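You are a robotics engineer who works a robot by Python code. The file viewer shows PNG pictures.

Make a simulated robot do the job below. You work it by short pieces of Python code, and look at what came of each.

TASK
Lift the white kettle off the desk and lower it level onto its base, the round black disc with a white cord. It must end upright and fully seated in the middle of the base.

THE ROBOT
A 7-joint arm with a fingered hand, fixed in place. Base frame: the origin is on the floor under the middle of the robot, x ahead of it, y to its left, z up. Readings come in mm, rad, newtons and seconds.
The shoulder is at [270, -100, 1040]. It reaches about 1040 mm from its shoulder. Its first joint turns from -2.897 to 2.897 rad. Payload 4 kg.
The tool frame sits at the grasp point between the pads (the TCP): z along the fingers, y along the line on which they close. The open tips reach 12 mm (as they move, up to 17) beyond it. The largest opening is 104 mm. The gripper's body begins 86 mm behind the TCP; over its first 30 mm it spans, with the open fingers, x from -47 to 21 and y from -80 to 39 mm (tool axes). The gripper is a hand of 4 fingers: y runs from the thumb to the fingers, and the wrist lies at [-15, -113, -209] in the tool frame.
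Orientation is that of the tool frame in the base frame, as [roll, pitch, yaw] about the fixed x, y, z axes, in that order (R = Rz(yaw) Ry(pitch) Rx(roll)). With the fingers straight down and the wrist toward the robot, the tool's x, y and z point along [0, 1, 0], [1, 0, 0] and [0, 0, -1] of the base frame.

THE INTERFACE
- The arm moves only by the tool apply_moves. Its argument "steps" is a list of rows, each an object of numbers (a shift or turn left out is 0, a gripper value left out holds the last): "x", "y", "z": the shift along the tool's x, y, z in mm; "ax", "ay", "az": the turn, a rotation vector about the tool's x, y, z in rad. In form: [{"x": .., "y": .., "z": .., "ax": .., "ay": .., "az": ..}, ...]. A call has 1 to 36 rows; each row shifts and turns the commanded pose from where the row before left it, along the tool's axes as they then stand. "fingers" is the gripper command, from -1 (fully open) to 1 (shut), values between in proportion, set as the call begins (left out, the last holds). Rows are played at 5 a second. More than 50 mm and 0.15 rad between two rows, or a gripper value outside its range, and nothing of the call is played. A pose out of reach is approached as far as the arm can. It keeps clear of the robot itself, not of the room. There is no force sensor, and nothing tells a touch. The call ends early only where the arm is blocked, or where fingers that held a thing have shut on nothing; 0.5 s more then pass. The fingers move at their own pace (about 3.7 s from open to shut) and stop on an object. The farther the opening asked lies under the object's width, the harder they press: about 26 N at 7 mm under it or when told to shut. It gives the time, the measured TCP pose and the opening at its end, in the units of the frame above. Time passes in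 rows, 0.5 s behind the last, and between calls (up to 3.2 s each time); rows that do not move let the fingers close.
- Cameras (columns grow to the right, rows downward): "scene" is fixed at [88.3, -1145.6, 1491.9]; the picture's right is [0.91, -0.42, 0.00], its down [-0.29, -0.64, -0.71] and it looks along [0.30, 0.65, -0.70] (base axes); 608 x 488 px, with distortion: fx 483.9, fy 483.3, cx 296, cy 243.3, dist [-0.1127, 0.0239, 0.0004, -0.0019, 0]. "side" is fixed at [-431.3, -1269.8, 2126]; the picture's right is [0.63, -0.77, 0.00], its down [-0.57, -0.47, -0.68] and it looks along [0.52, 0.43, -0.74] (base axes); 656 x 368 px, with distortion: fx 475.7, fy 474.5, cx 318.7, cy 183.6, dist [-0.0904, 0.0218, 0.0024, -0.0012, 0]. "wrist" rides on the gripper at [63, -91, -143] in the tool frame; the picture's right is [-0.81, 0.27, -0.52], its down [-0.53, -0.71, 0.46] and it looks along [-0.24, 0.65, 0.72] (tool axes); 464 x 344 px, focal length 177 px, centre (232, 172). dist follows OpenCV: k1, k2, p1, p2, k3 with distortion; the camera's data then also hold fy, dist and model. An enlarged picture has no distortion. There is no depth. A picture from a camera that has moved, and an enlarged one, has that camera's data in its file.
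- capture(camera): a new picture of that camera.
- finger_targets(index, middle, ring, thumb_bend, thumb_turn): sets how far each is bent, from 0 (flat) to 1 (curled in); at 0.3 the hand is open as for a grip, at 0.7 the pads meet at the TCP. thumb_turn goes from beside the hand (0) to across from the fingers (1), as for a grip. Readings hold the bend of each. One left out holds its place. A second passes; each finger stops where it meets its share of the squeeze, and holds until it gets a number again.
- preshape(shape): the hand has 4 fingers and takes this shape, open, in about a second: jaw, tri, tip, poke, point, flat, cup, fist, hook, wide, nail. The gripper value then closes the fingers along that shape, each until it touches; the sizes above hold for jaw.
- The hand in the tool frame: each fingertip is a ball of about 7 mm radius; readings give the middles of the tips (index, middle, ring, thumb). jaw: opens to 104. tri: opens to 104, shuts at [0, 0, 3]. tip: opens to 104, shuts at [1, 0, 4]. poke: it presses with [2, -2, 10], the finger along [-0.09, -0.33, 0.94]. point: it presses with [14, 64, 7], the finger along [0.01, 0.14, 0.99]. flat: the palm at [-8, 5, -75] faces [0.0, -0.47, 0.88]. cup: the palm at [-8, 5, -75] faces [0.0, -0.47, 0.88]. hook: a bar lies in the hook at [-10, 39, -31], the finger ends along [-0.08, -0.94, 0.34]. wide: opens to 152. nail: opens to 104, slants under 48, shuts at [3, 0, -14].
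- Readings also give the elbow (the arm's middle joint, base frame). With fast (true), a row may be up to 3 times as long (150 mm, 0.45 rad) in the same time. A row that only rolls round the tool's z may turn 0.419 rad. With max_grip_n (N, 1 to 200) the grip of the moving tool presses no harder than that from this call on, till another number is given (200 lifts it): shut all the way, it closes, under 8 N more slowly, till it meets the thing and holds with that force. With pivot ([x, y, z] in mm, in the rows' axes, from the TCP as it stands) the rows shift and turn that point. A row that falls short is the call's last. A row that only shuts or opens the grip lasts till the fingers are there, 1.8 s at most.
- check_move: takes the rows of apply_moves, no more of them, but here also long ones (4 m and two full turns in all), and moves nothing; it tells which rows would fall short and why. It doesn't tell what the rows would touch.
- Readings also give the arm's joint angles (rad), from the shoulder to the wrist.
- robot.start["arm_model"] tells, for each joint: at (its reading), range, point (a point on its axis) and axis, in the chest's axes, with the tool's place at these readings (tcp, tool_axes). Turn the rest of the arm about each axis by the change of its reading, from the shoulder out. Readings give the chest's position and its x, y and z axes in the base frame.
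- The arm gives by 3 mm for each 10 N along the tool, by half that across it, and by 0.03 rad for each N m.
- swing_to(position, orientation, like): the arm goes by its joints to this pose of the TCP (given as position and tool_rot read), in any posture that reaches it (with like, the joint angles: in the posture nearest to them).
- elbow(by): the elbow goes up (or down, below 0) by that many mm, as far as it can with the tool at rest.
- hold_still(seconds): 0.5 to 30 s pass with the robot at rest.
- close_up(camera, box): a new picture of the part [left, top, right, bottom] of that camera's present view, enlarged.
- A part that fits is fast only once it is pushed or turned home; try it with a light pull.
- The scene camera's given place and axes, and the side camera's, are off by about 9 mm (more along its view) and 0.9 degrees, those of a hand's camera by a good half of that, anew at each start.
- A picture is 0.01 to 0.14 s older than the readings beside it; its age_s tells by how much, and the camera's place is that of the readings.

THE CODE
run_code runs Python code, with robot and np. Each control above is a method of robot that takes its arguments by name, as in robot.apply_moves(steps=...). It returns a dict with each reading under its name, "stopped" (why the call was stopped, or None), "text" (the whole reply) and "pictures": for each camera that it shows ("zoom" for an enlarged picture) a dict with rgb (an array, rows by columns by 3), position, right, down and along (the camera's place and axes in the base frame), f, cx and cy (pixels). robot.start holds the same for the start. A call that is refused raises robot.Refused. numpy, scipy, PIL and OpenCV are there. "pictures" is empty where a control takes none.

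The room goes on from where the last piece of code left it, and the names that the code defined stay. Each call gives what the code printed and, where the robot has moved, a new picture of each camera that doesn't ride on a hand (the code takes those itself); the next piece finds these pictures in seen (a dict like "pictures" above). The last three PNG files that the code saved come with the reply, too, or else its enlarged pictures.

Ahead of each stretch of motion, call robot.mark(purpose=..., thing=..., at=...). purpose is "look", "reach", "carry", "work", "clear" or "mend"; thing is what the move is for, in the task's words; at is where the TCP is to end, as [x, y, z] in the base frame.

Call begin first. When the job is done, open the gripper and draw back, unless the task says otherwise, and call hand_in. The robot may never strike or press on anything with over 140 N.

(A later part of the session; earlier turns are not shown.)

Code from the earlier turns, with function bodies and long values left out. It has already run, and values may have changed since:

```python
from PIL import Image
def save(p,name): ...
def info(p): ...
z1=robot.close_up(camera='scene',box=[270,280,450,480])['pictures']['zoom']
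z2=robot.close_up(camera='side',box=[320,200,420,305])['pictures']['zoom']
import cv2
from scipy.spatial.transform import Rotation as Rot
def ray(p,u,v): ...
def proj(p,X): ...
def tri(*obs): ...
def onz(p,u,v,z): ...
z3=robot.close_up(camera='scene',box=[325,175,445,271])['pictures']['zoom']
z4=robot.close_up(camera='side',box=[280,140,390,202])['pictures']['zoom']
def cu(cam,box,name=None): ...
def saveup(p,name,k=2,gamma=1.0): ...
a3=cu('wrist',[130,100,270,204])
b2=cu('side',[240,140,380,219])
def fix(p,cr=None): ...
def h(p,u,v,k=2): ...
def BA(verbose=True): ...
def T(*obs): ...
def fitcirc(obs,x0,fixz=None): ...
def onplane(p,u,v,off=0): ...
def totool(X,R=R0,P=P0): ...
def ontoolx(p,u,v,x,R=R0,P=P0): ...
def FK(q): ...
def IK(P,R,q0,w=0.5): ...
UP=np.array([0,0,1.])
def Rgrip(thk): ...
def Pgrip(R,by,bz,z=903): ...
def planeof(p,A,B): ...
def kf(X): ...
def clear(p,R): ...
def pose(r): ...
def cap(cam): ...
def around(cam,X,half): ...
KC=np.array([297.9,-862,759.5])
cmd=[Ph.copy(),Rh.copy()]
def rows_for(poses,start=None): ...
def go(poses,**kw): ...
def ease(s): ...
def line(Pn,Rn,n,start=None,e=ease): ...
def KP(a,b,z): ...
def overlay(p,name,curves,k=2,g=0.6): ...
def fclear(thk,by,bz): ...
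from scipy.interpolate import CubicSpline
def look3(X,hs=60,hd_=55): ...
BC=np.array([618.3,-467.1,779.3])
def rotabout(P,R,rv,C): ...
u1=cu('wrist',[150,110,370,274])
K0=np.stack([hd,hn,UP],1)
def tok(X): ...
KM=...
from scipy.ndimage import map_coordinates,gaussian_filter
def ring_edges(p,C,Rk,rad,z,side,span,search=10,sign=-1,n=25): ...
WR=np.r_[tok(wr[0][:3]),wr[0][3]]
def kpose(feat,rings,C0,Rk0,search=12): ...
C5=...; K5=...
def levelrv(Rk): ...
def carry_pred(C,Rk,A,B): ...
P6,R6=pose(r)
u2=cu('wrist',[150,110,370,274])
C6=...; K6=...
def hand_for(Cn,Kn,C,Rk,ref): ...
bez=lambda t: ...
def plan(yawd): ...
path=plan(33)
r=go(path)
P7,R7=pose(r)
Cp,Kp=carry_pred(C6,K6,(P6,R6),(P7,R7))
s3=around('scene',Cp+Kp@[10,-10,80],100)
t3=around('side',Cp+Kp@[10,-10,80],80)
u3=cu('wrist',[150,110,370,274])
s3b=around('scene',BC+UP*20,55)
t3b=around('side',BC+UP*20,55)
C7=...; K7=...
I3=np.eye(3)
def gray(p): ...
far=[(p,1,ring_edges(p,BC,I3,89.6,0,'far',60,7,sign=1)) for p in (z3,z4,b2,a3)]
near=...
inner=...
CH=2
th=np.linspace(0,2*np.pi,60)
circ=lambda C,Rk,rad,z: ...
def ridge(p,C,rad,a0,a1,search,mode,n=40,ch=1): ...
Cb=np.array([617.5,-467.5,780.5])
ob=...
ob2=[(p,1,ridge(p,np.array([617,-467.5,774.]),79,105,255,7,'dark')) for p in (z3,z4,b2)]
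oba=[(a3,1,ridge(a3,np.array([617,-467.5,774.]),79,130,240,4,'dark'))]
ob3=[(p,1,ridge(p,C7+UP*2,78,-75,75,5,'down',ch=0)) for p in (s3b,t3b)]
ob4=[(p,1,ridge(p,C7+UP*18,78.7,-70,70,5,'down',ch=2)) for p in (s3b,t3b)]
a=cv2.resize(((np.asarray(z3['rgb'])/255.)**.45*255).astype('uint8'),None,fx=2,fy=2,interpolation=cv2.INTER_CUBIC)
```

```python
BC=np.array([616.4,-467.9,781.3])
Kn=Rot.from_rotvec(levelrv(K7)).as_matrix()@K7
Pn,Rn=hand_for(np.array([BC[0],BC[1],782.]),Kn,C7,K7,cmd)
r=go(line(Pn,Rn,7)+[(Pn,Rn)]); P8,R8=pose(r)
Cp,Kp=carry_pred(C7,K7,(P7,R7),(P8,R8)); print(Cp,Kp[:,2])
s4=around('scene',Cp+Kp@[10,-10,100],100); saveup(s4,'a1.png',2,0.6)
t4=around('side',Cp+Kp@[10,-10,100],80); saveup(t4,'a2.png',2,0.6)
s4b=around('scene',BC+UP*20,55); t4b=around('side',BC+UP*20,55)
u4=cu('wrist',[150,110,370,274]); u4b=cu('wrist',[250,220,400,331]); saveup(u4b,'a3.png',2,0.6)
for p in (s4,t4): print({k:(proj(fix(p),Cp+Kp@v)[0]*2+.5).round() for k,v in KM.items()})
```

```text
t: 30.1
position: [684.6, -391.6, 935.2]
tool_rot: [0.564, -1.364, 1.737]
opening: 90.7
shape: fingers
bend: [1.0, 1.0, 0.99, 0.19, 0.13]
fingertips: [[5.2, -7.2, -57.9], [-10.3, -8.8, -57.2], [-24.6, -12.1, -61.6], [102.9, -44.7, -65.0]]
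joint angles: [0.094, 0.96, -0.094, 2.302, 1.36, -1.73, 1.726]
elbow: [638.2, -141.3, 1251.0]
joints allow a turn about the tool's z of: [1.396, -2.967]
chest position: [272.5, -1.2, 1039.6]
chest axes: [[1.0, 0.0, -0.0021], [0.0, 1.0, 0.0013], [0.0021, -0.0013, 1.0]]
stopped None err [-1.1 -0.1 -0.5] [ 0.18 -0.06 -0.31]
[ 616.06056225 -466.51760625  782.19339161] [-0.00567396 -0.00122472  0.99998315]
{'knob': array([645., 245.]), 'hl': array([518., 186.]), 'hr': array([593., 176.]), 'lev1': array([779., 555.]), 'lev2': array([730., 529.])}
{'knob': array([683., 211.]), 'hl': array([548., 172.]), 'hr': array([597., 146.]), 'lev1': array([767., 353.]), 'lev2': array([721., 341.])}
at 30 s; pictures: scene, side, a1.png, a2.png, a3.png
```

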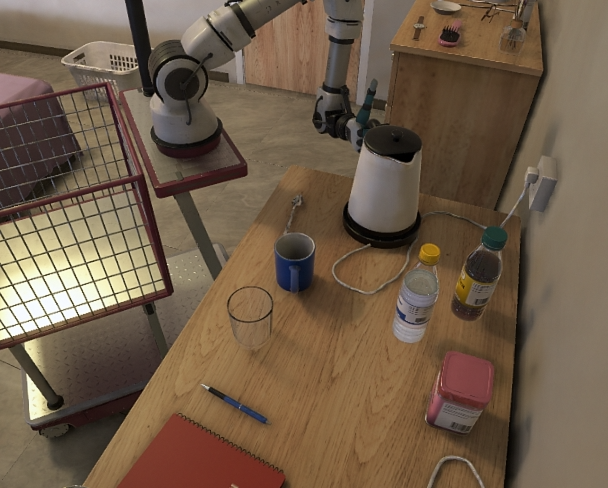

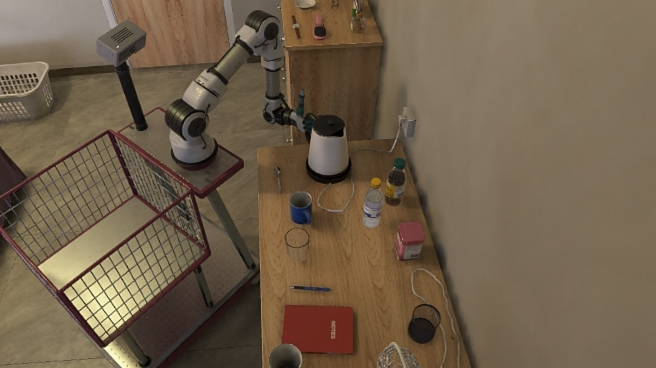

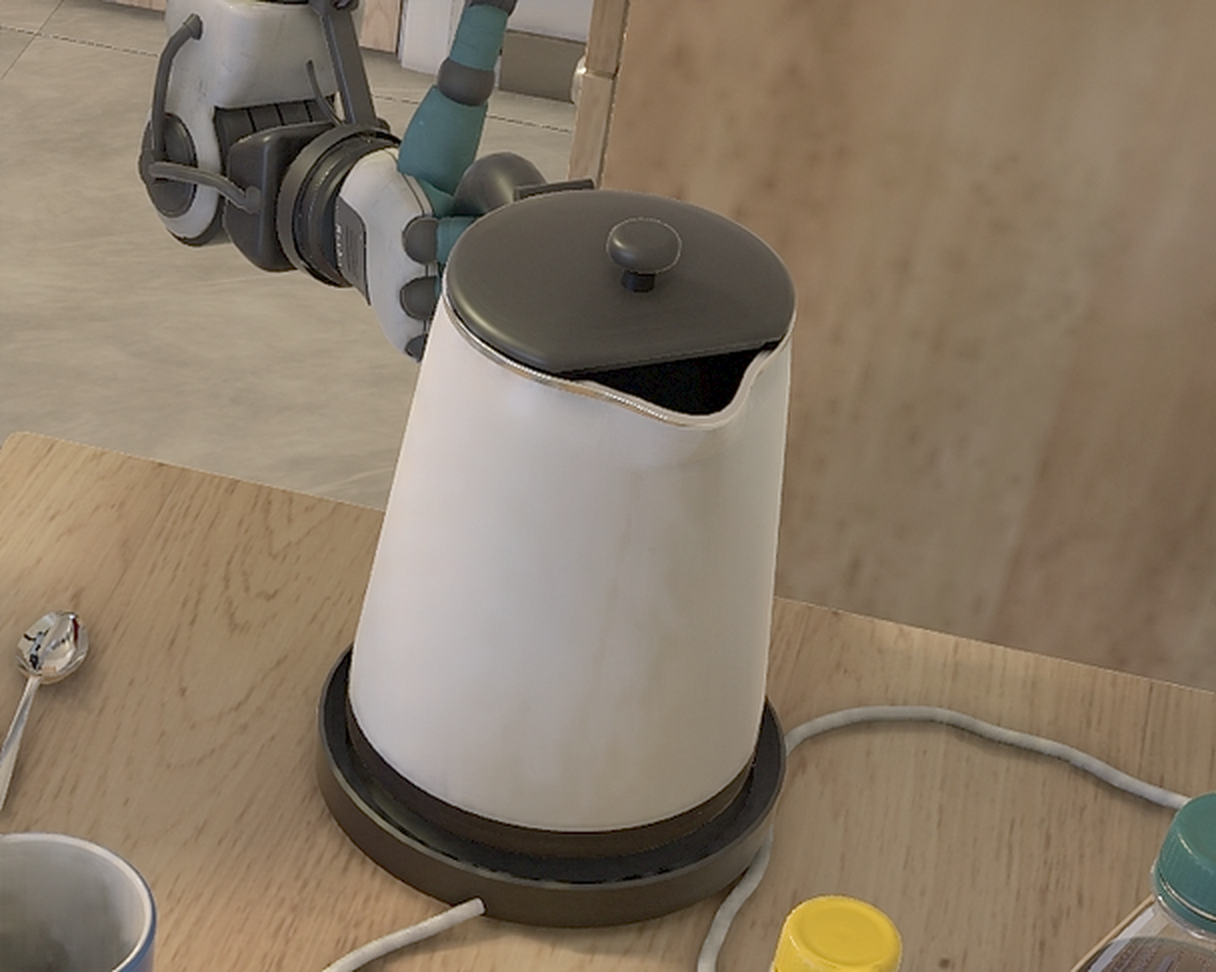

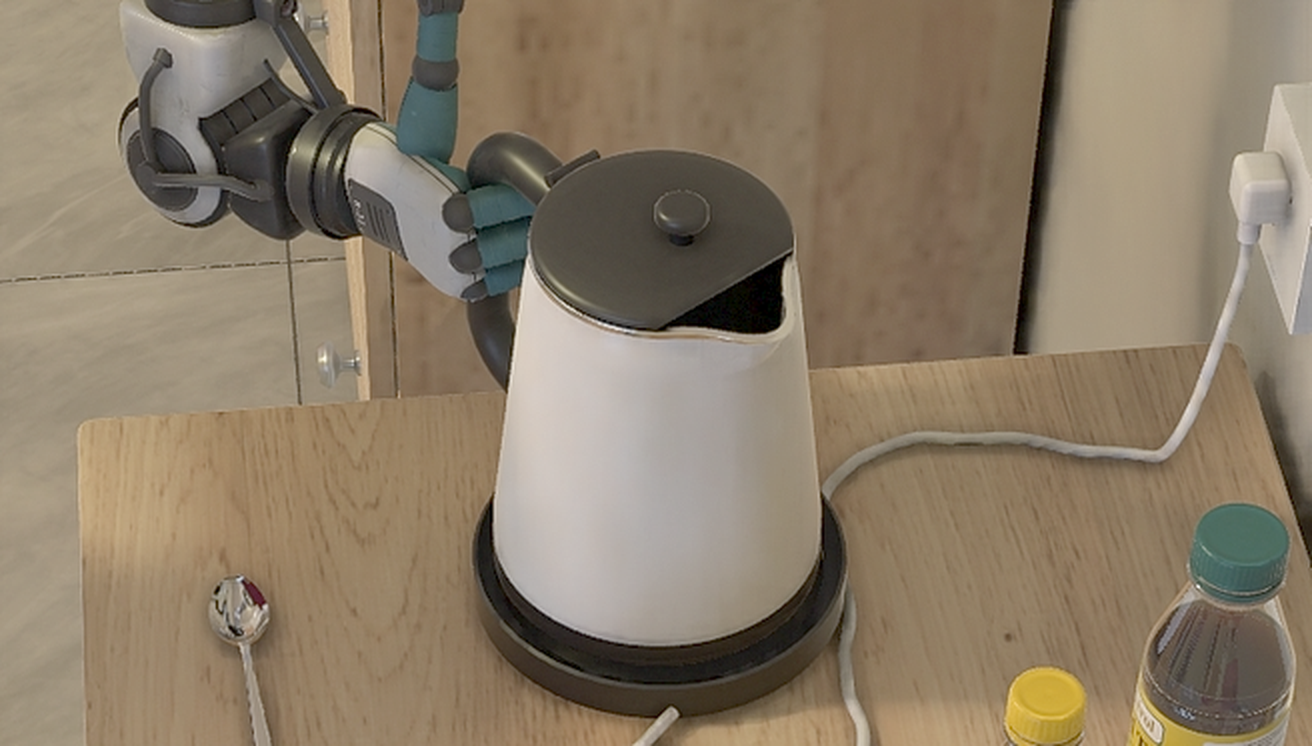

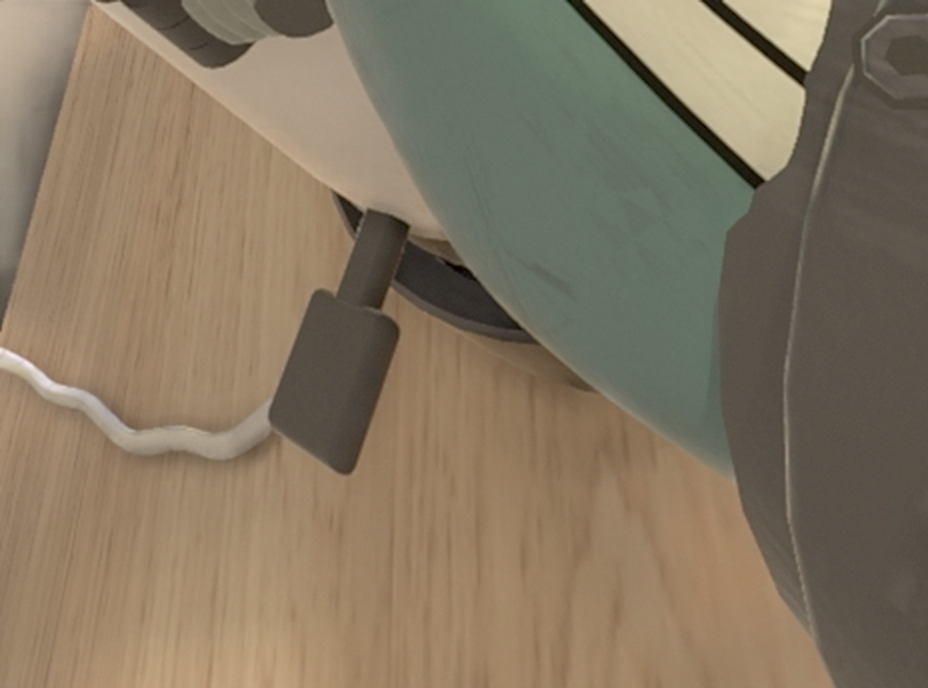

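```python
C8,K8=kpose([('knob',h(s4,644,246)),('knob',h(t4,682,214)),('hl',h(s4,517,187)),('hr',h(s4,593,178)),('hl',h(t4,547,174)),('hr',h(t4,596,149))],[s4b,t4b],Cp,Kp,search=12)
print('kettle white',fitcirc([(p,1,ridge(p,C8+UP*18,78.7,-75,75,5,'down',ch=2)) for p in (s4b,t4b)],[618,-467,800,78]))
print('ref white',fitcirc([(p,1,ridge(p,KC+UP*18,78.7,-60,60,5,'down',ch=2)) for p in (z1,z2)],[298,-862,777,78]))
print('base',fitcirc([(p,1,ridge(p,BC,90.3,-60,40,4,'down',ch=2)) for p in (s4b,t4b)],[618,-467,781,90]))
print([proj(fix(u4b),C8+K8@KM[k])[0]*2 for k in ('lev1','lev2')])
overlay(u4b,'a3.png',[(circ(BC,I3,90.3,0),(0,255,0)),(circ(C8,K8,78.7,WR[2]),(255,0,0))])
```

```text
bottom [ 615.1 -467.4  782.1] axis [-0.005  0.001  1.   ] tilt 0.28 yaw 78.8 rms 0.28 50 lowest 781.8
kettle white (array([ 614.9, -467. ,  799.6,   78.6]), np.float64(0.6))
ref white (array([ 297.4, -862. ,  778.3,   78.7]), np.float64(0.2))
base (array([ 615.3, -468.9,  783. ,   90.4]), np.float64(0.5))
[array([262.71077701, 408.76188899]), array([330.35145861, 455.22025573])]
at 30 s; pictures: a3.png
```

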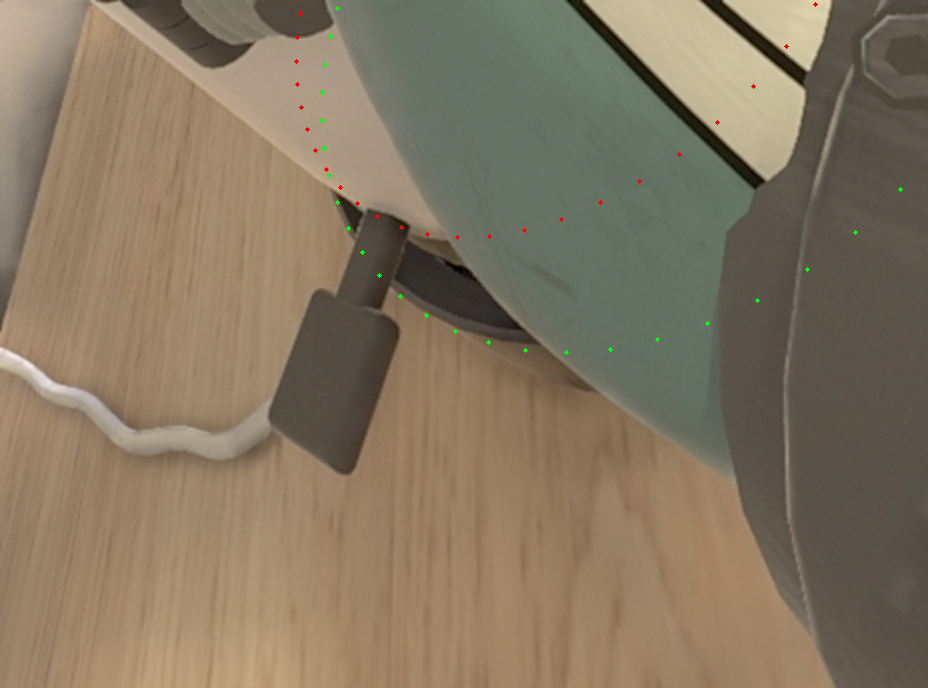

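```python
Pn=cmd[0]+np.array([0.8,-1.5,-10.5]); Rn=cmd[1]
path=line(Pn,Rn,5)
lat=np.cross(UP,K8[:,0]); lat/=np.linalg.norm(lat)
Pm,Rm=rotabout(Pn,Rn,-lat*np.radians(2.5),Pn+Rn@[-5,5,-65])
path+=line(Pm-UP*2,Rm,3,start=(Pn,Rn))
r=go(path); P9,R9=pose(r)
s5=around('scene',Cp+Kp@[10,-10,100],100); saveup(s5,'a1.png',2,0.6)
t5=around('side',Cp+Kp@[10,-10,100],80); saveup(t5,'a2.png',2,0.6)
s5b=around('scene',BC+UP*20,55); t5b=around('side',BC+UP*20,55)
u5b=cu('wrist',[250,220,400,331]); saveup(u5b,'a3.png',2,0.6)
print('kettle white',fitcirc([(p,1,ridge(p,BC*[1,1,0]+UP*791,78.7,-75,75,9,'down',ch=2)) for p in (s5b,t5b)],[618,-467,800,78]))
print('base',fitcirc([(p,1,ridge(p,BC,90.3,-60,40,4,'down',ch=2)) for p in (s5b,t5b)],[618,-467,781,90]))
```

```text
t: 32.2
position: [686.2, -392.9, 925.8]
tool_rot: [0.616, -1.406, 1.684]
opening: 90.6
shape: fingers
bend: [1.0, 1.0, 0.99, 0.19, 0.13]
fingertips: [[5.2, -7.2, -57.9], [-9.0, -7.0, -56.3], [-23.8, -9.5, -62.1], [102.9, -44.7, -65.0]]
joint angles: [0.103, 0.96, -0.084, 2.3, 1.349, -1.695, 1.707]
elbow: [637.5, -138.6, 1248.4]
joints allow a turn about the tool's z of: [1.396, -3.142]
chest position: [271.5, -1.1, 1039.0]
chest axes: [[1.0, 0.0, -0.0017], [0.0, 1.0, 0.0008], [0.0017, -0.0008, 1.0]]
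stopped None err [-0.2  0.7  4.1] [ 0.03  1.32 -0.4 ]
kettle white (array([ 615.2, -468.8,  793.3,   78.8]), np.float64(0.4))
base (array([ 615.2, -469.1,  783. ,   90.4]), np.float64(0.5))
at 32 s; pictures: scene, side, a1.png, a2.png, a3.png
```

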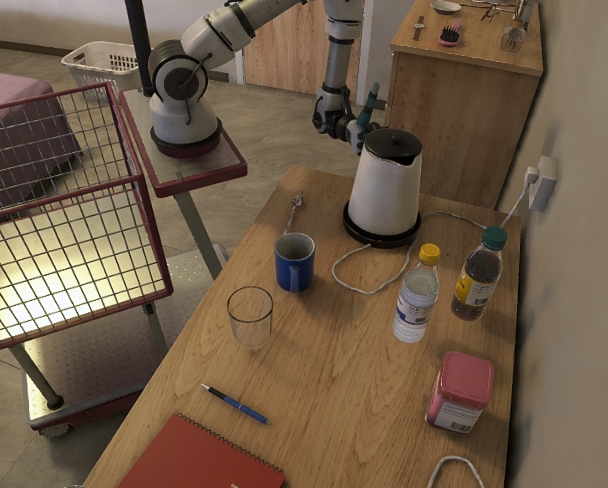

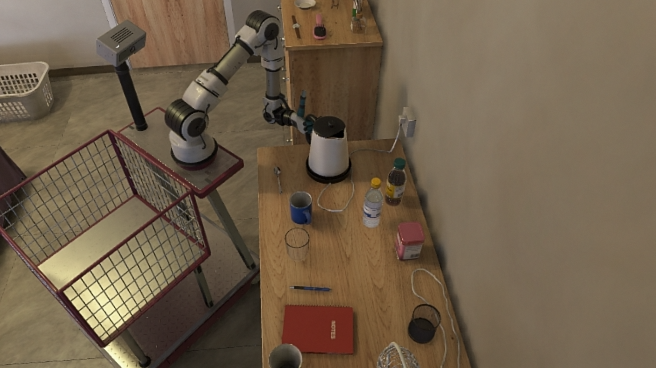

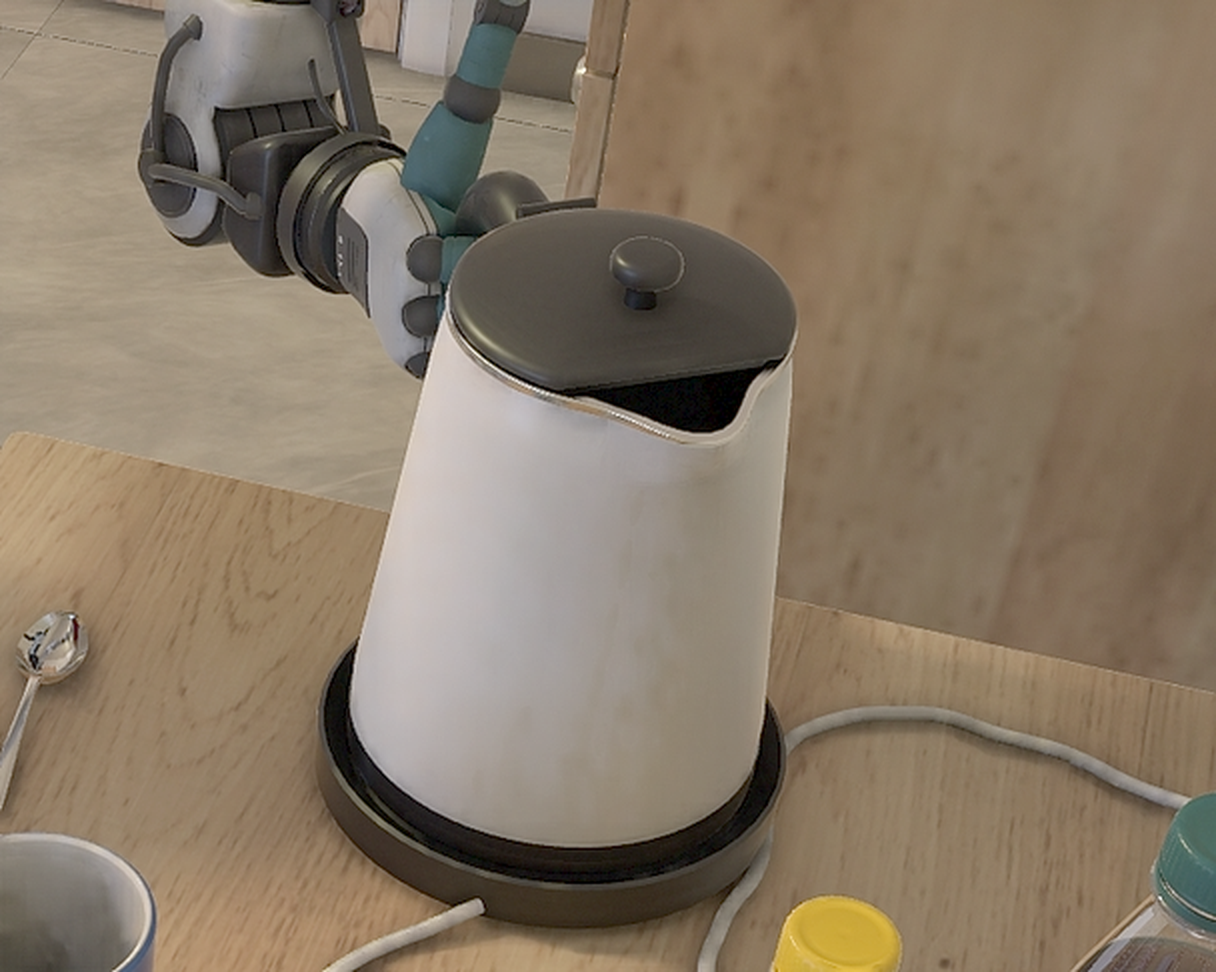

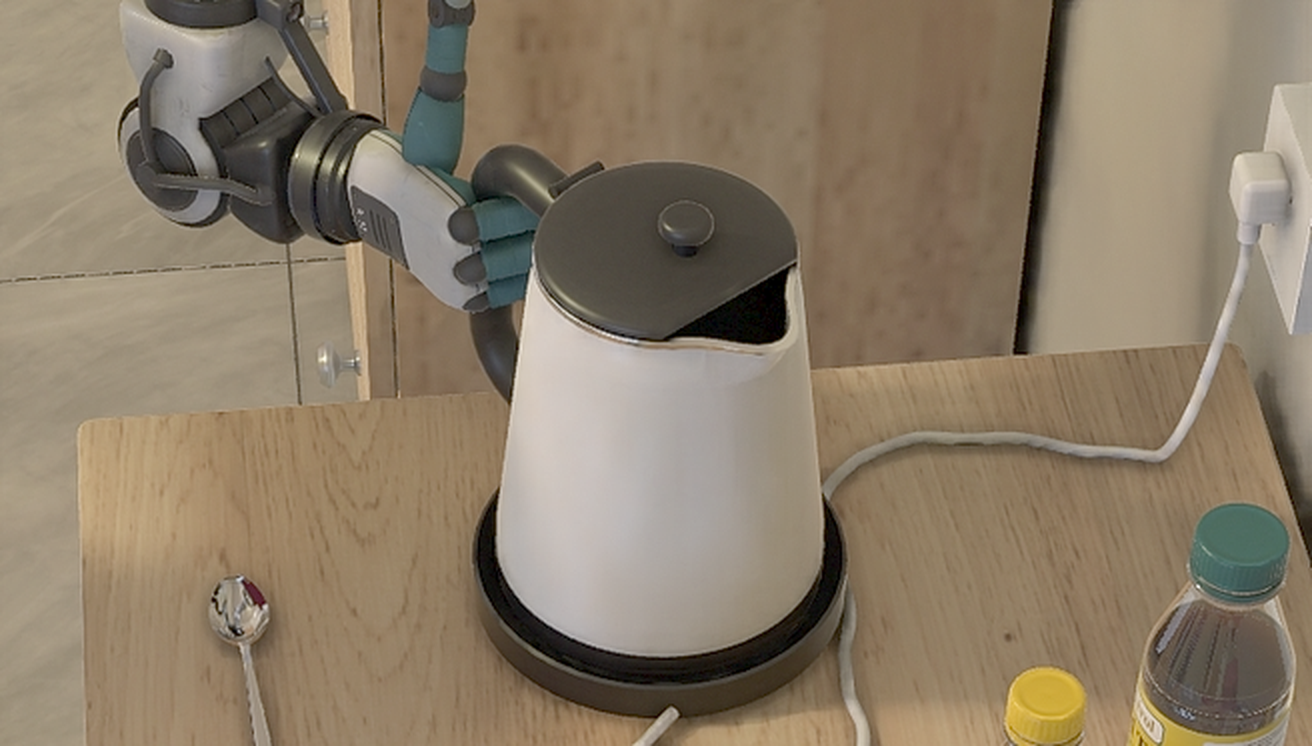

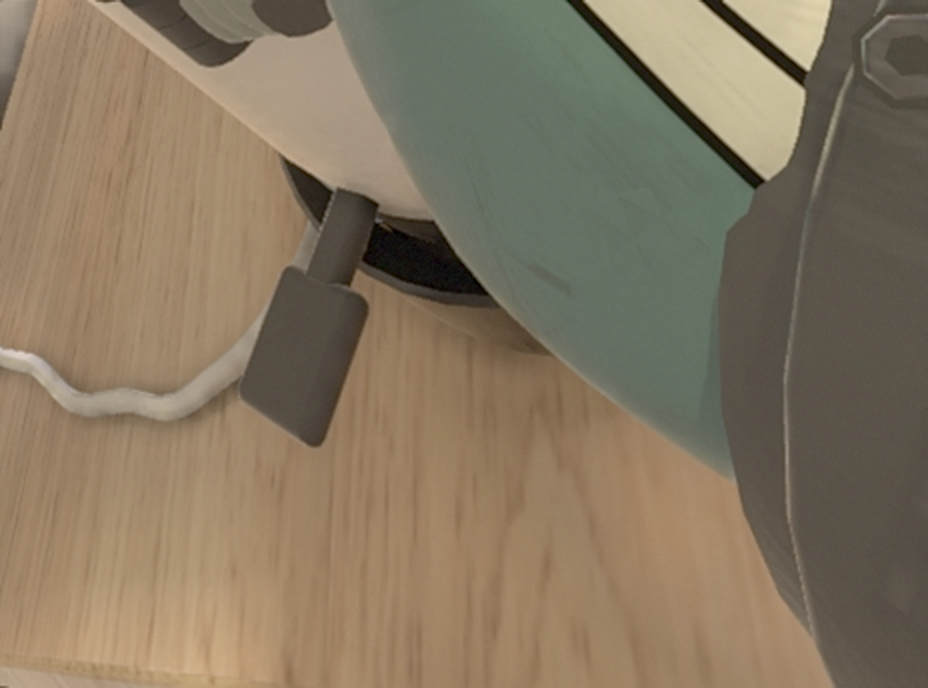

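```python
C9,K9=kpose([('knob',h(s5,647,264)),('knob',h(t5,686,224)),('hl',h(s5,518,205)),('hr',h(s5,595,196)),('hl',h(t5,551,186)),('hr',h(t5,600,160))],[s5b,t5b],C8-UP*7,K8,search=8)
hd2=K9[:,0]*[1,1,0]; hd2/=np.linalg.norm(hd2); K9l=np.stack([hd2,np.cross(UP,hd2),UP],1); Qk=K9l@K0.T
def newpose(thk,by,bz,z):
    Rr=Rgrip(thk); return C9+Qk@(Pgrip(Rr,by,bz,z)-KC),Qk@Rr
print('bar in tool',totool(C9+K9@[122.5,0,135],R9,P9),'k',np.degrees(np.arctan2(*(-(R9.T@hd2))[[2,1]])),'hand x in kettle',K9l.T@R9[:,0], 'height',(P9+R9@[0,3,-64])[2]-C9[2]+759.5)
F3=[[(10,28,-81),(10,21.8,-35.7),(8,6.8,-14.9),(6,-6,-6.5)],[(-12,31,-83),(-13,33.5,-31),(-11,13.9,-10.2),(-10,-4.1,-7.8)],[(-30,28,-82),(-29,27.5,-34),(-27,10,-14),(-26,-5.7,-10.8)]]
FP=np.concatenate([np.linspace(J[i],J[i+1],15) for J in F3 for i in range(3)])
def fcl(P,R):
    X=(FP@R.T+P-C9)@K9l
    bar=np.hypot(X[:,0]-122.5,X[:,1]).min()-19.5
    body=(np.hypot(X[:,0],X[:,1])-(78.7-(X[:,2]-18)*19/180)-8).min()
    top=np.hypot(X[:,1],X[:,2]-176).min()-19.5
    return [round(float(v),1) for v in (bar,body,top)]
print(fcl(P9,R9),fcl(*cmd))
```

```text
bottom [ 614.9 -469.5  775.5] axis [0.003 0.005 1.   ] tilt 0.32 yaw 79.0 rms 0.21 50 lowest 775.1
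bar in tool [ -7.6   4.8 -66.3] k 36.993664846514854 hand x in kettle [0.15646991 0.0492954  0.98645179] height 901.5281376660669
[-1.4, 5.3, 0.7] [-0.4, 4.0, 5.9]
at 32 s; pictures: none, as the robot has not moved
```

```python
spo=CubicSpline([0,.36,.68,1],[(37,4.8,-66.3),(42,-9,-45.5),(48,-25,-27),(53,-38,-6)])
Pa,Ra=newpose(*spo(0),897)
rv0=Rot.from_matrix(cmd[1]@Ra.T).as_rotvec(); pv=C9+K9l@[100,0,130]
Pb,Rb=rotabout(Pa,Ra,rv0,pv); dP=cmd[0]-Pb; print(np.degrees(rv0),dP)
out=[]
for e in [.04,.13,.26,.41,.57,.72,.86,1]:
    Pq,Rq=newpose(*spo(e),897); f=1-ease(min(1,e*1.2)); Pq,Rq=rotabout(Pq,Rq,rv0*f,pv); out.append((Pq+dP*f,Rq)); print(e,fcl(*out[-1]))
Pe,Re=out[-1]
for d in [(2,14,2),(8,28,9),(17,40,22),(27,49,40),(36,55,58),(42,59,72),(45,60,80)]:
    out.append((Pe+K9l@np.array(d,float),Re)); print(d,fcl(*out[-1]))
print(robot.check_move(steps=rows_for(out))['text'])
q=np.array(r['joint angles'])
for p in out[::3]+[out[-1]]:
    q,e=IK(*p,q); print(q.round(2),FK(q)[2][[3,5]].round().tolist())
robot.mark(purpose='clear',thing='white kettle',at=[float(v) for v in out[-1][0].round()])
r=robot.finger_targets(index=.755,middle=.76,ring=.76); print(r['text'])
```

```text
[-9.40284676 -2.43823222  0.06767722] [ 0.65061335 -0.15616234  2.71112227]
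0.04 [0.3, 4.1, 5.8]
0.13 [2.6, 4.3, 5.6]
0.26 [7.1, 5.4, 6.5]
0.41 [10.3, 6.5, 8.4]
0.57 [7.9, 7.6, 10.7]
0.72 [5.9, 12.1, 13.1]
0.86 [8.3, 19.5, 16.4]
1 [12.5, 29.1, 22.0]
(2, 14, 2) [23.8, 37.6, 30.7]
(8, 28, 9) [35.4, 50.5, 39.3]
(17, 40, 22) [46.4, 65.7, 47.2]
(27, 49, 40) [55.8, 80.7, 55.7]
(36, 55, 58) [63.2, 93.4, 64.2]
(42, 59, 72) [68.5, 102.1, 68.5]
(45, 60, 80) [70.2, 106.0, 70.5]
would fall short: row 14 (row 14: joint 4 at its end (1 is at the shoulder); short by 9.0 mm and 0.0 rad; no clear posture reaches the last pose from here; it does with the tool turned by [-0.227, -0.122, 0.0] rad about the base axes)
fingertips at the last pose, as now bent (base frame): [[537.0, -261.0, 998.0], [538.0, -261.0, 983.0], [538.0, -256.0, 968.0], [568.0, -238.0, 1096.0]]
[ 0.11  0.98 -0.08  2.29  1.35 -1.7   1.74] [[642.0, -143.0, 1244.0], [631.0, -167.0, 867.0]]
[ 0.13  0.94 -0.03  2.33  1.45 -1.64  1.73] [[633.0, -147.0, 1259.0], [623.0, -156.0, 881.0]]
[ 0.15  0.89  0.03  2.37  1.6  -1.59  1.69] [[622.0, -150.0, 1276.0], [619.0, -141.0, 898.0]]
[ 0.12  0.87  0.06  2.46  1.68 -1.59  1.76] [[618.0, -139.0, 1284.0], [591.0, -120.0, 907.0]]
[ 0.07  0.72  0.12  2.56  1.79 -1.62  1.71] [[580.0, -116.0, 1333.0], [570.0, -88.0, 956.0]]
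[ 0.07  0.65  0.16  2.57  1.83 -1.65  1.66] [[559.0, -115.0, 1353.0], [571.0, -78.0, 977.0]]
t: 33.4
position: [686.2, -393.8, 922.4]
tool_rot: [0.492, -1.401, 1.814]
opening: 90.5
shape: fingers
bend: [0.91, 0.87, 0.86, 0.19, 0.13]
fingertips: [[4.7, -12.1, -41.7], [-8.6, -7.2, -34.5], [-25.4, -9.8, -37.8], [102.9, -44.7, -65.0]]
joint angles: [0.103, 0.972, -0.084, 2.293, 1.349, -1.7, 1.737]
elbow: [641.2, -142.4, 1247.6]
chest position: [271.5, -1.4, 1038.9]
chest axes: [[1.0, 0.0, -0.0018], [0.0, 1.0, 0.0011], [0.0018, -0.0011, 1.0]]
at 33 s; pictures: scene, side
```

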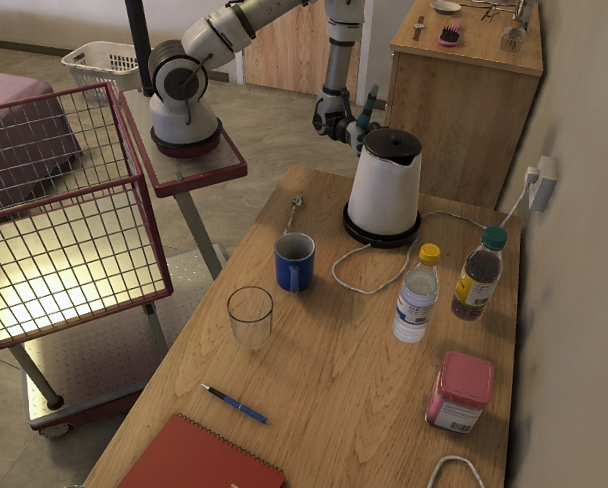

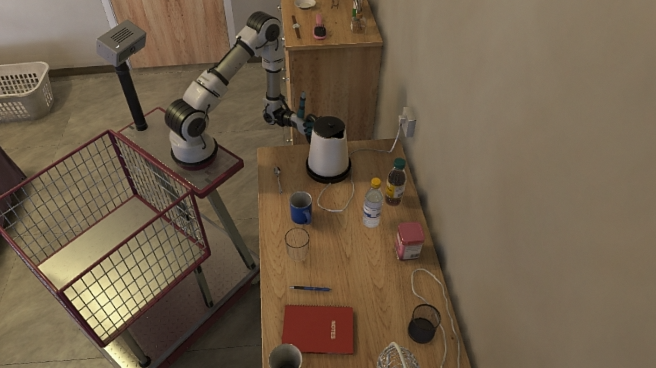

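```python
for i in range(4):
    r=robot.hold_still(seconds=1.0 if i==0 else 0.5); print(r['bend'],r['fingertips'][:3])
    if max(r['bend'][:3])<0.775: break
out=out[:8]; Wp=Pe+Re@[-15,-113,-209]
for ang,dz,sh in [(4,3,2),(8.5,12,5),(13,28,8),(17,48,11),(20,66,13),(22,80,14),(23,86,15)]:
    Pq,Rq=rotabout(Pe,Re,-UP*np.radians(ang),Wp); out.append((Pq+UP*dz+K9l@[sh*1.5,sh*.5,0],Rq)); print(fcl(*out[-1]))
ck=robot.check_move(steps=rows_for(out))['text']; print(ck)
assert max(r['bend'][:3])<0.775 and ck.startswith('every row')
r=go(out)
s6=around('scene',Cp+Kp@[10,-10,100],100); saveup(s6,'a1.png',2,0.6)
t6=around('side',Cp+Kp@[10,-10,100],80); saveup(t6,'a2.png',2,0.6)
s6b=around('scene',BC+UP*20,55); t6b=around('side',BC+UP*20,55)
u6=around('wrist',C9+UP*70,110); saveup(u6,'a3.png',2,0.6)
print('kettle white',fitcirc([(p,1,ridge(p,BC*[1,1,0]+UP*791,78.7,-75,75,9,'down',ch=2)) for p in (s6b,t6b)],[618,-467,800,78]))
print('base',fitcirc([(p,1,ridge(p,BC,90.3,-60,40,4,'down',ch=2)) for p in (s6b,t6b)],[618,-467,781,90]))
```

```text
[0.86, 0.81, 0.81, 0.19, 0.13] [[5.9, -14.8, -27.8], [-10.0, -7.7, -19.3], [-25.4, -10.0, -24.1]]
[0.83, 0.77, 0.79, 0.19, 0.13] [[5.1, -13.6, -21.5], [-9.9, -5.7, -10.5], [-25.0, -8.4, -16.8]]
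[0.8, 0.76, 0.76, 0.2, 0.13] [[5.1, -12.6, -13.4], [-9.7, -4.1, -7.2], [-24.7, -6.0, -10.3]]
[0.77, 0.76, 0.76, 0.19, 0.13] [[4.8, -8.2, -7.0], [-9.7, -4.1, -7.2], [-25.3, -4.6, -10.4]]
[26.8, 39.0, 32.4]
[44.3, 52.3, 46.0]
[62.7, 69.1, 62.3]
[79.6, 86.7, 80.8]
[92.4, 100.8, 93.9]
[100.8, 110.2, 103.1]
[105.3, 115.6, 108.3]
every row is in reach
fingertips at the last pose, as now bent (base frame): [[519.0, -317.0, 1004.0], [515.0, -318.0, 989.0], [516.0, -314.0, 974.0], [553.0, -258.0, 1102.0]]
t: 39.5
position: [511.7, -324.2, 999.5]
tool_rot: [-3.003, -1.567, -1.657]
opening: 107.8
shape: fingers
bend: [0.75, 0.76, 0.76, 0.19, 0.13]
fingertips: [[5.5, -4.7, -3.2], [-9.7, -4.1, -7.2], [-25.3, -4.6, -10.4], [102.9, -44.7, -65.0]]
joint angles: [0.136, 0.632, 0.122, 2.459, 2.124, -1.658, 1.562]
elbow: [547.6, -131.9, 1360.6]
joints allow a turn about the tool's z of: [0.873, -1.047]
chest position: [271.5, -1.3, 1039.0]
chest axes: [[1.0, 0.0, -0.0017], [0.0, 1.0, 0.001], [0.0017, -0.001, 1.0]]
stopped None err [0.  0.8 0.5] [ 0.22 -0.02  0.  ]
kettle white (array([ 614.4, -468.1,  793.1,   78.8]), np.float64(0.5))
base (array([ 615.2, -469.1,  783. ,   90.3]), np.float64(0.5))
at 40 s; pictures: scene, side, a1.png, a2.png, a3.png
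```

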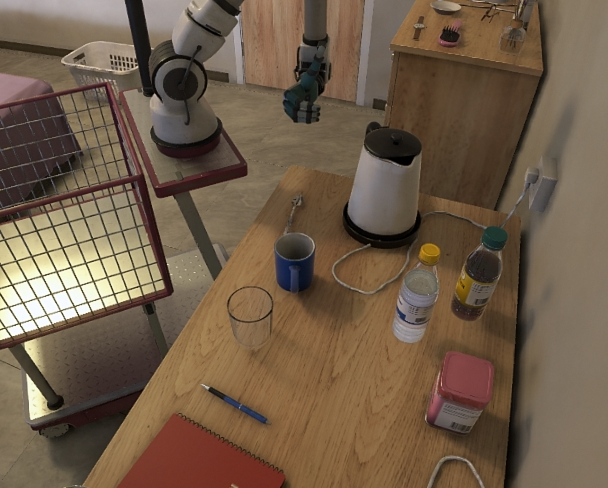

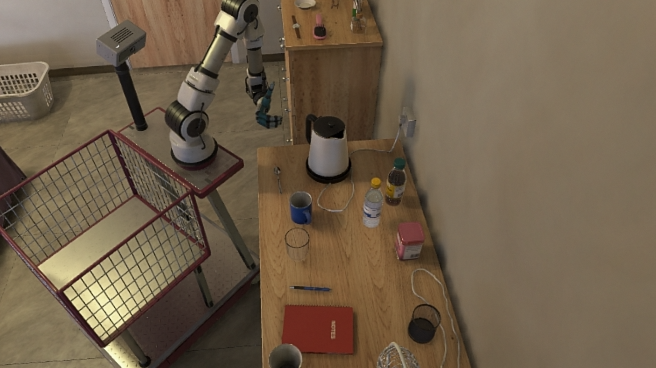

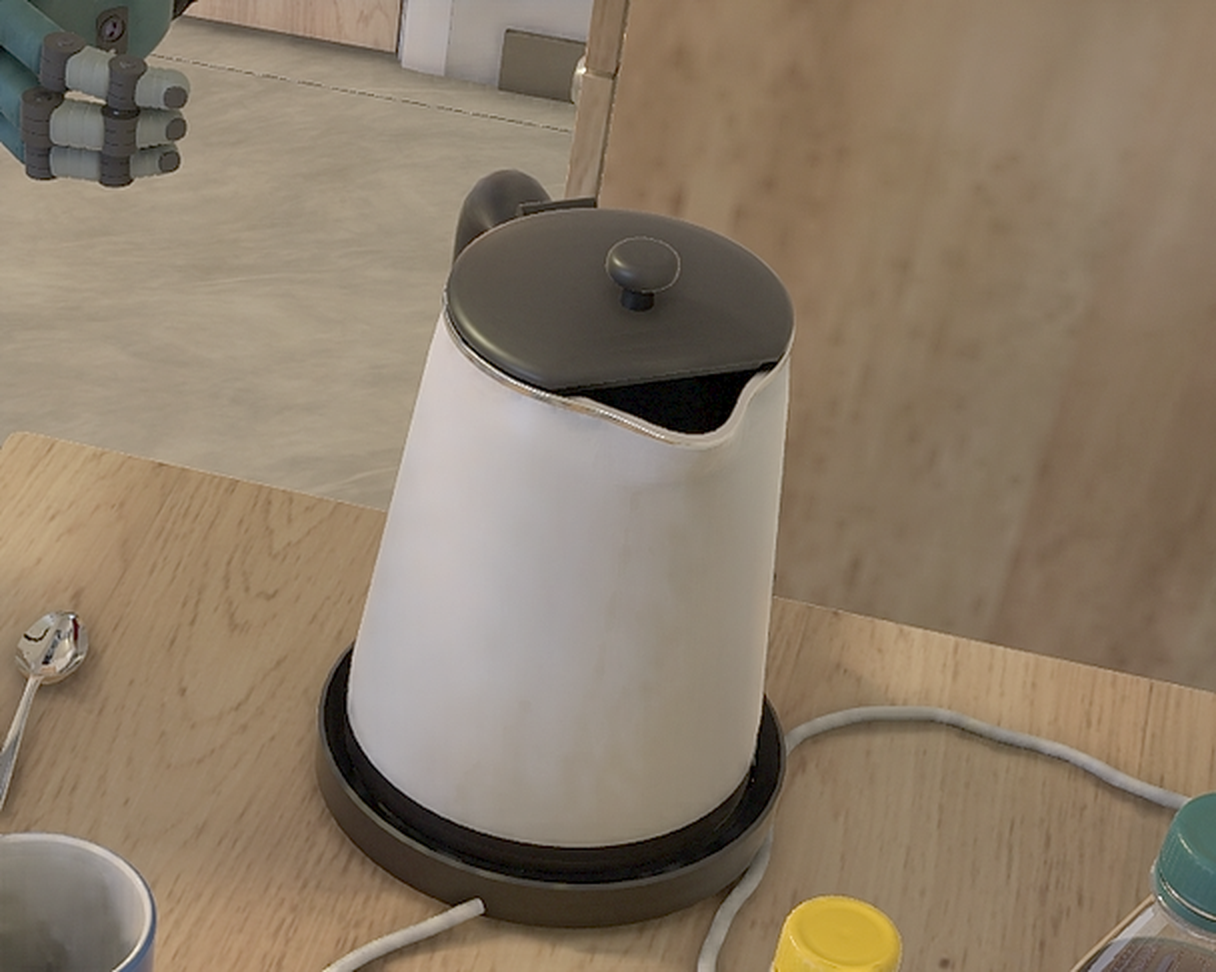

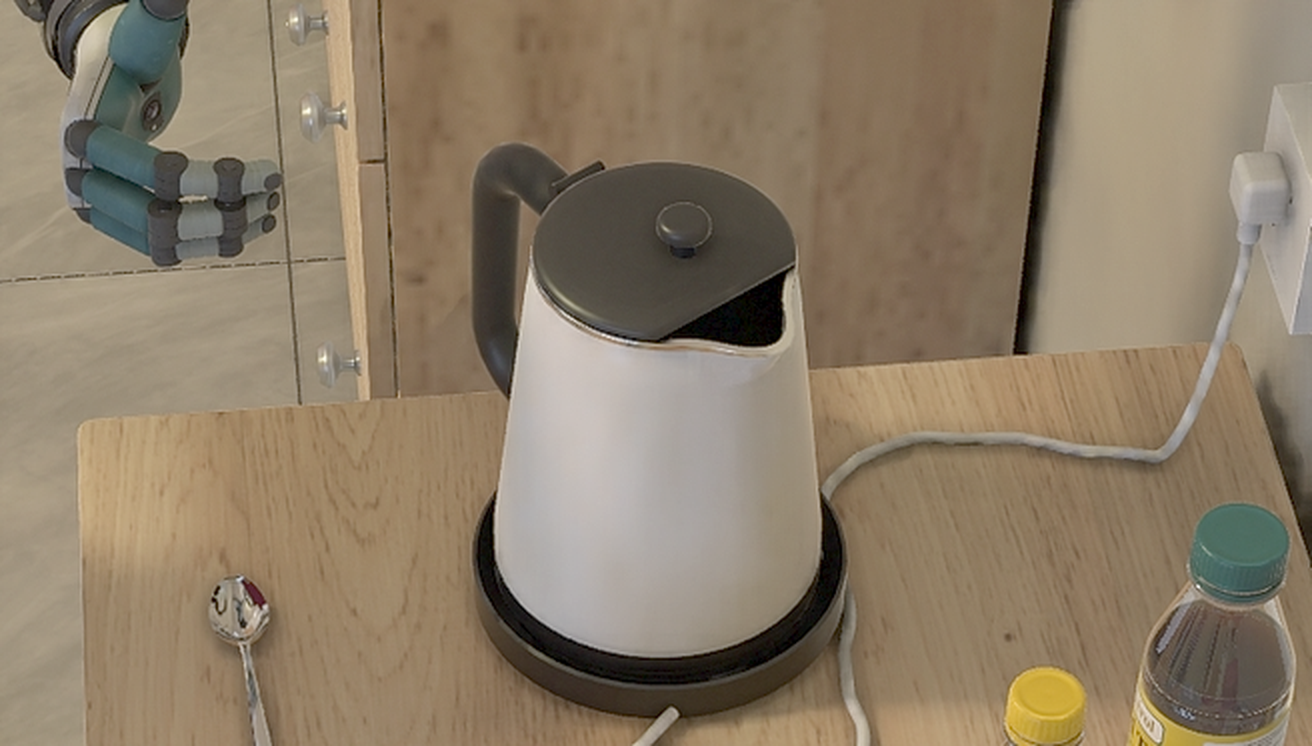

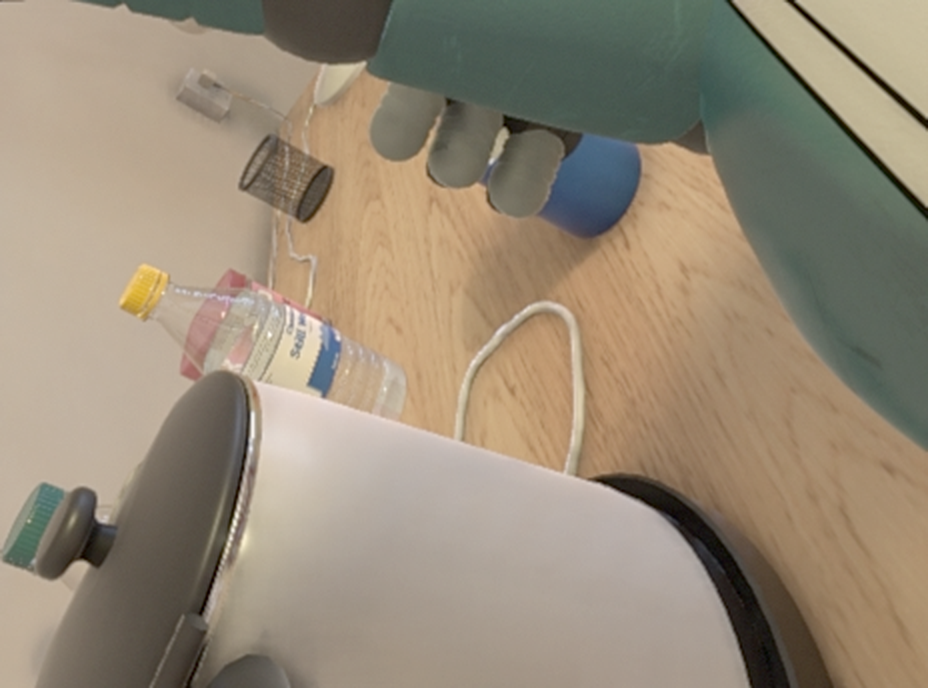

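```python
r=robot.preshape(shape='jaw'); print(r['text'])
s7=around('scene',Cp+Kp@[10,-10,100],100); t7=around('side',Cp+Kp@[10,-10,100],80); saveup(t7,'a2.png',2,0.6)
s7b=around('scene',BC+UP*20,55); t7b=around('side',BC+UP*20,55); saveup(s7b,'a1.png',2,0.5)
C10,K10=kpose([('knob',h(s6,643,265)),('knob',h(t6,684,225)),('hl',h(s6,519,205)),('hr',h(s6,595,196)),('hl',h(t6,551,186)),('hr',h(t6,600,160))],[s7b,t7b],C9,K9,search=8)
print('kettle white',fitcirc([(p,1,ridge(p,BC*[1,1,0]+UP*791,78.7,-75,75,9,'down',ch=2)) for p in (s7b,t7b)],[618,-467,800,78]))
print('base',fitcirc([(p,1,ridge(p,BC,90.3,-60,40,4,'down',ch=2)) for p in (s7b,t7b)],[618,-467,781,90]))
A=np.asarray(robot.start['pictures']['scene']['rgb']); Bn=np.asarray(cap('scene')['rgb']); Image.fromarray((A//2+Bn//2).astype('uint8')).resize((1216,976)).save('a3.png')
```

```text
t: 40.4
position: [511.7, -324.3, 999.4]
tool_rot: [2.477, -1.569, -0.853]
opening: 97.2
shape: jaw
bend: [0.32, 0.33, 0.34, 0.34, 0.93]
fingertips: [[5.9, 55.6, 3.6], [-10.9, 54.1, 5.3], [-26.7, 54.0, 1.4], [6.4, -61.0, 0.7]]
joint angles: [0.136, 0.632, 0.122, 2.457, 2.124, -1.658, 1.564]
elbow: [551.5, -130.8, 1359.0]
chest position: [271.5, -1.3, 1039.0]
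chest axes: [[1.0, 0.0, -0.0017], [0.0, 1.0, 0.0009], [0.0017, -0.0009, 1.0]]
bottom [ 614.1 -468.6  775.3] axis [0.002 0.002 1.   ] tilt 0.17 yaw 78.0 rms 0.23 50 lowest 775.1
kettle white (array([ 614.4, -468.1,  793.2,   78.8]), np.float64(0.5))
base (array([ 615.1, -469.1,  782.9,   90.3]), np.float64(0.5))
at 41 s; pictures: scene, side, a2.png, a1.png, a3.png
```

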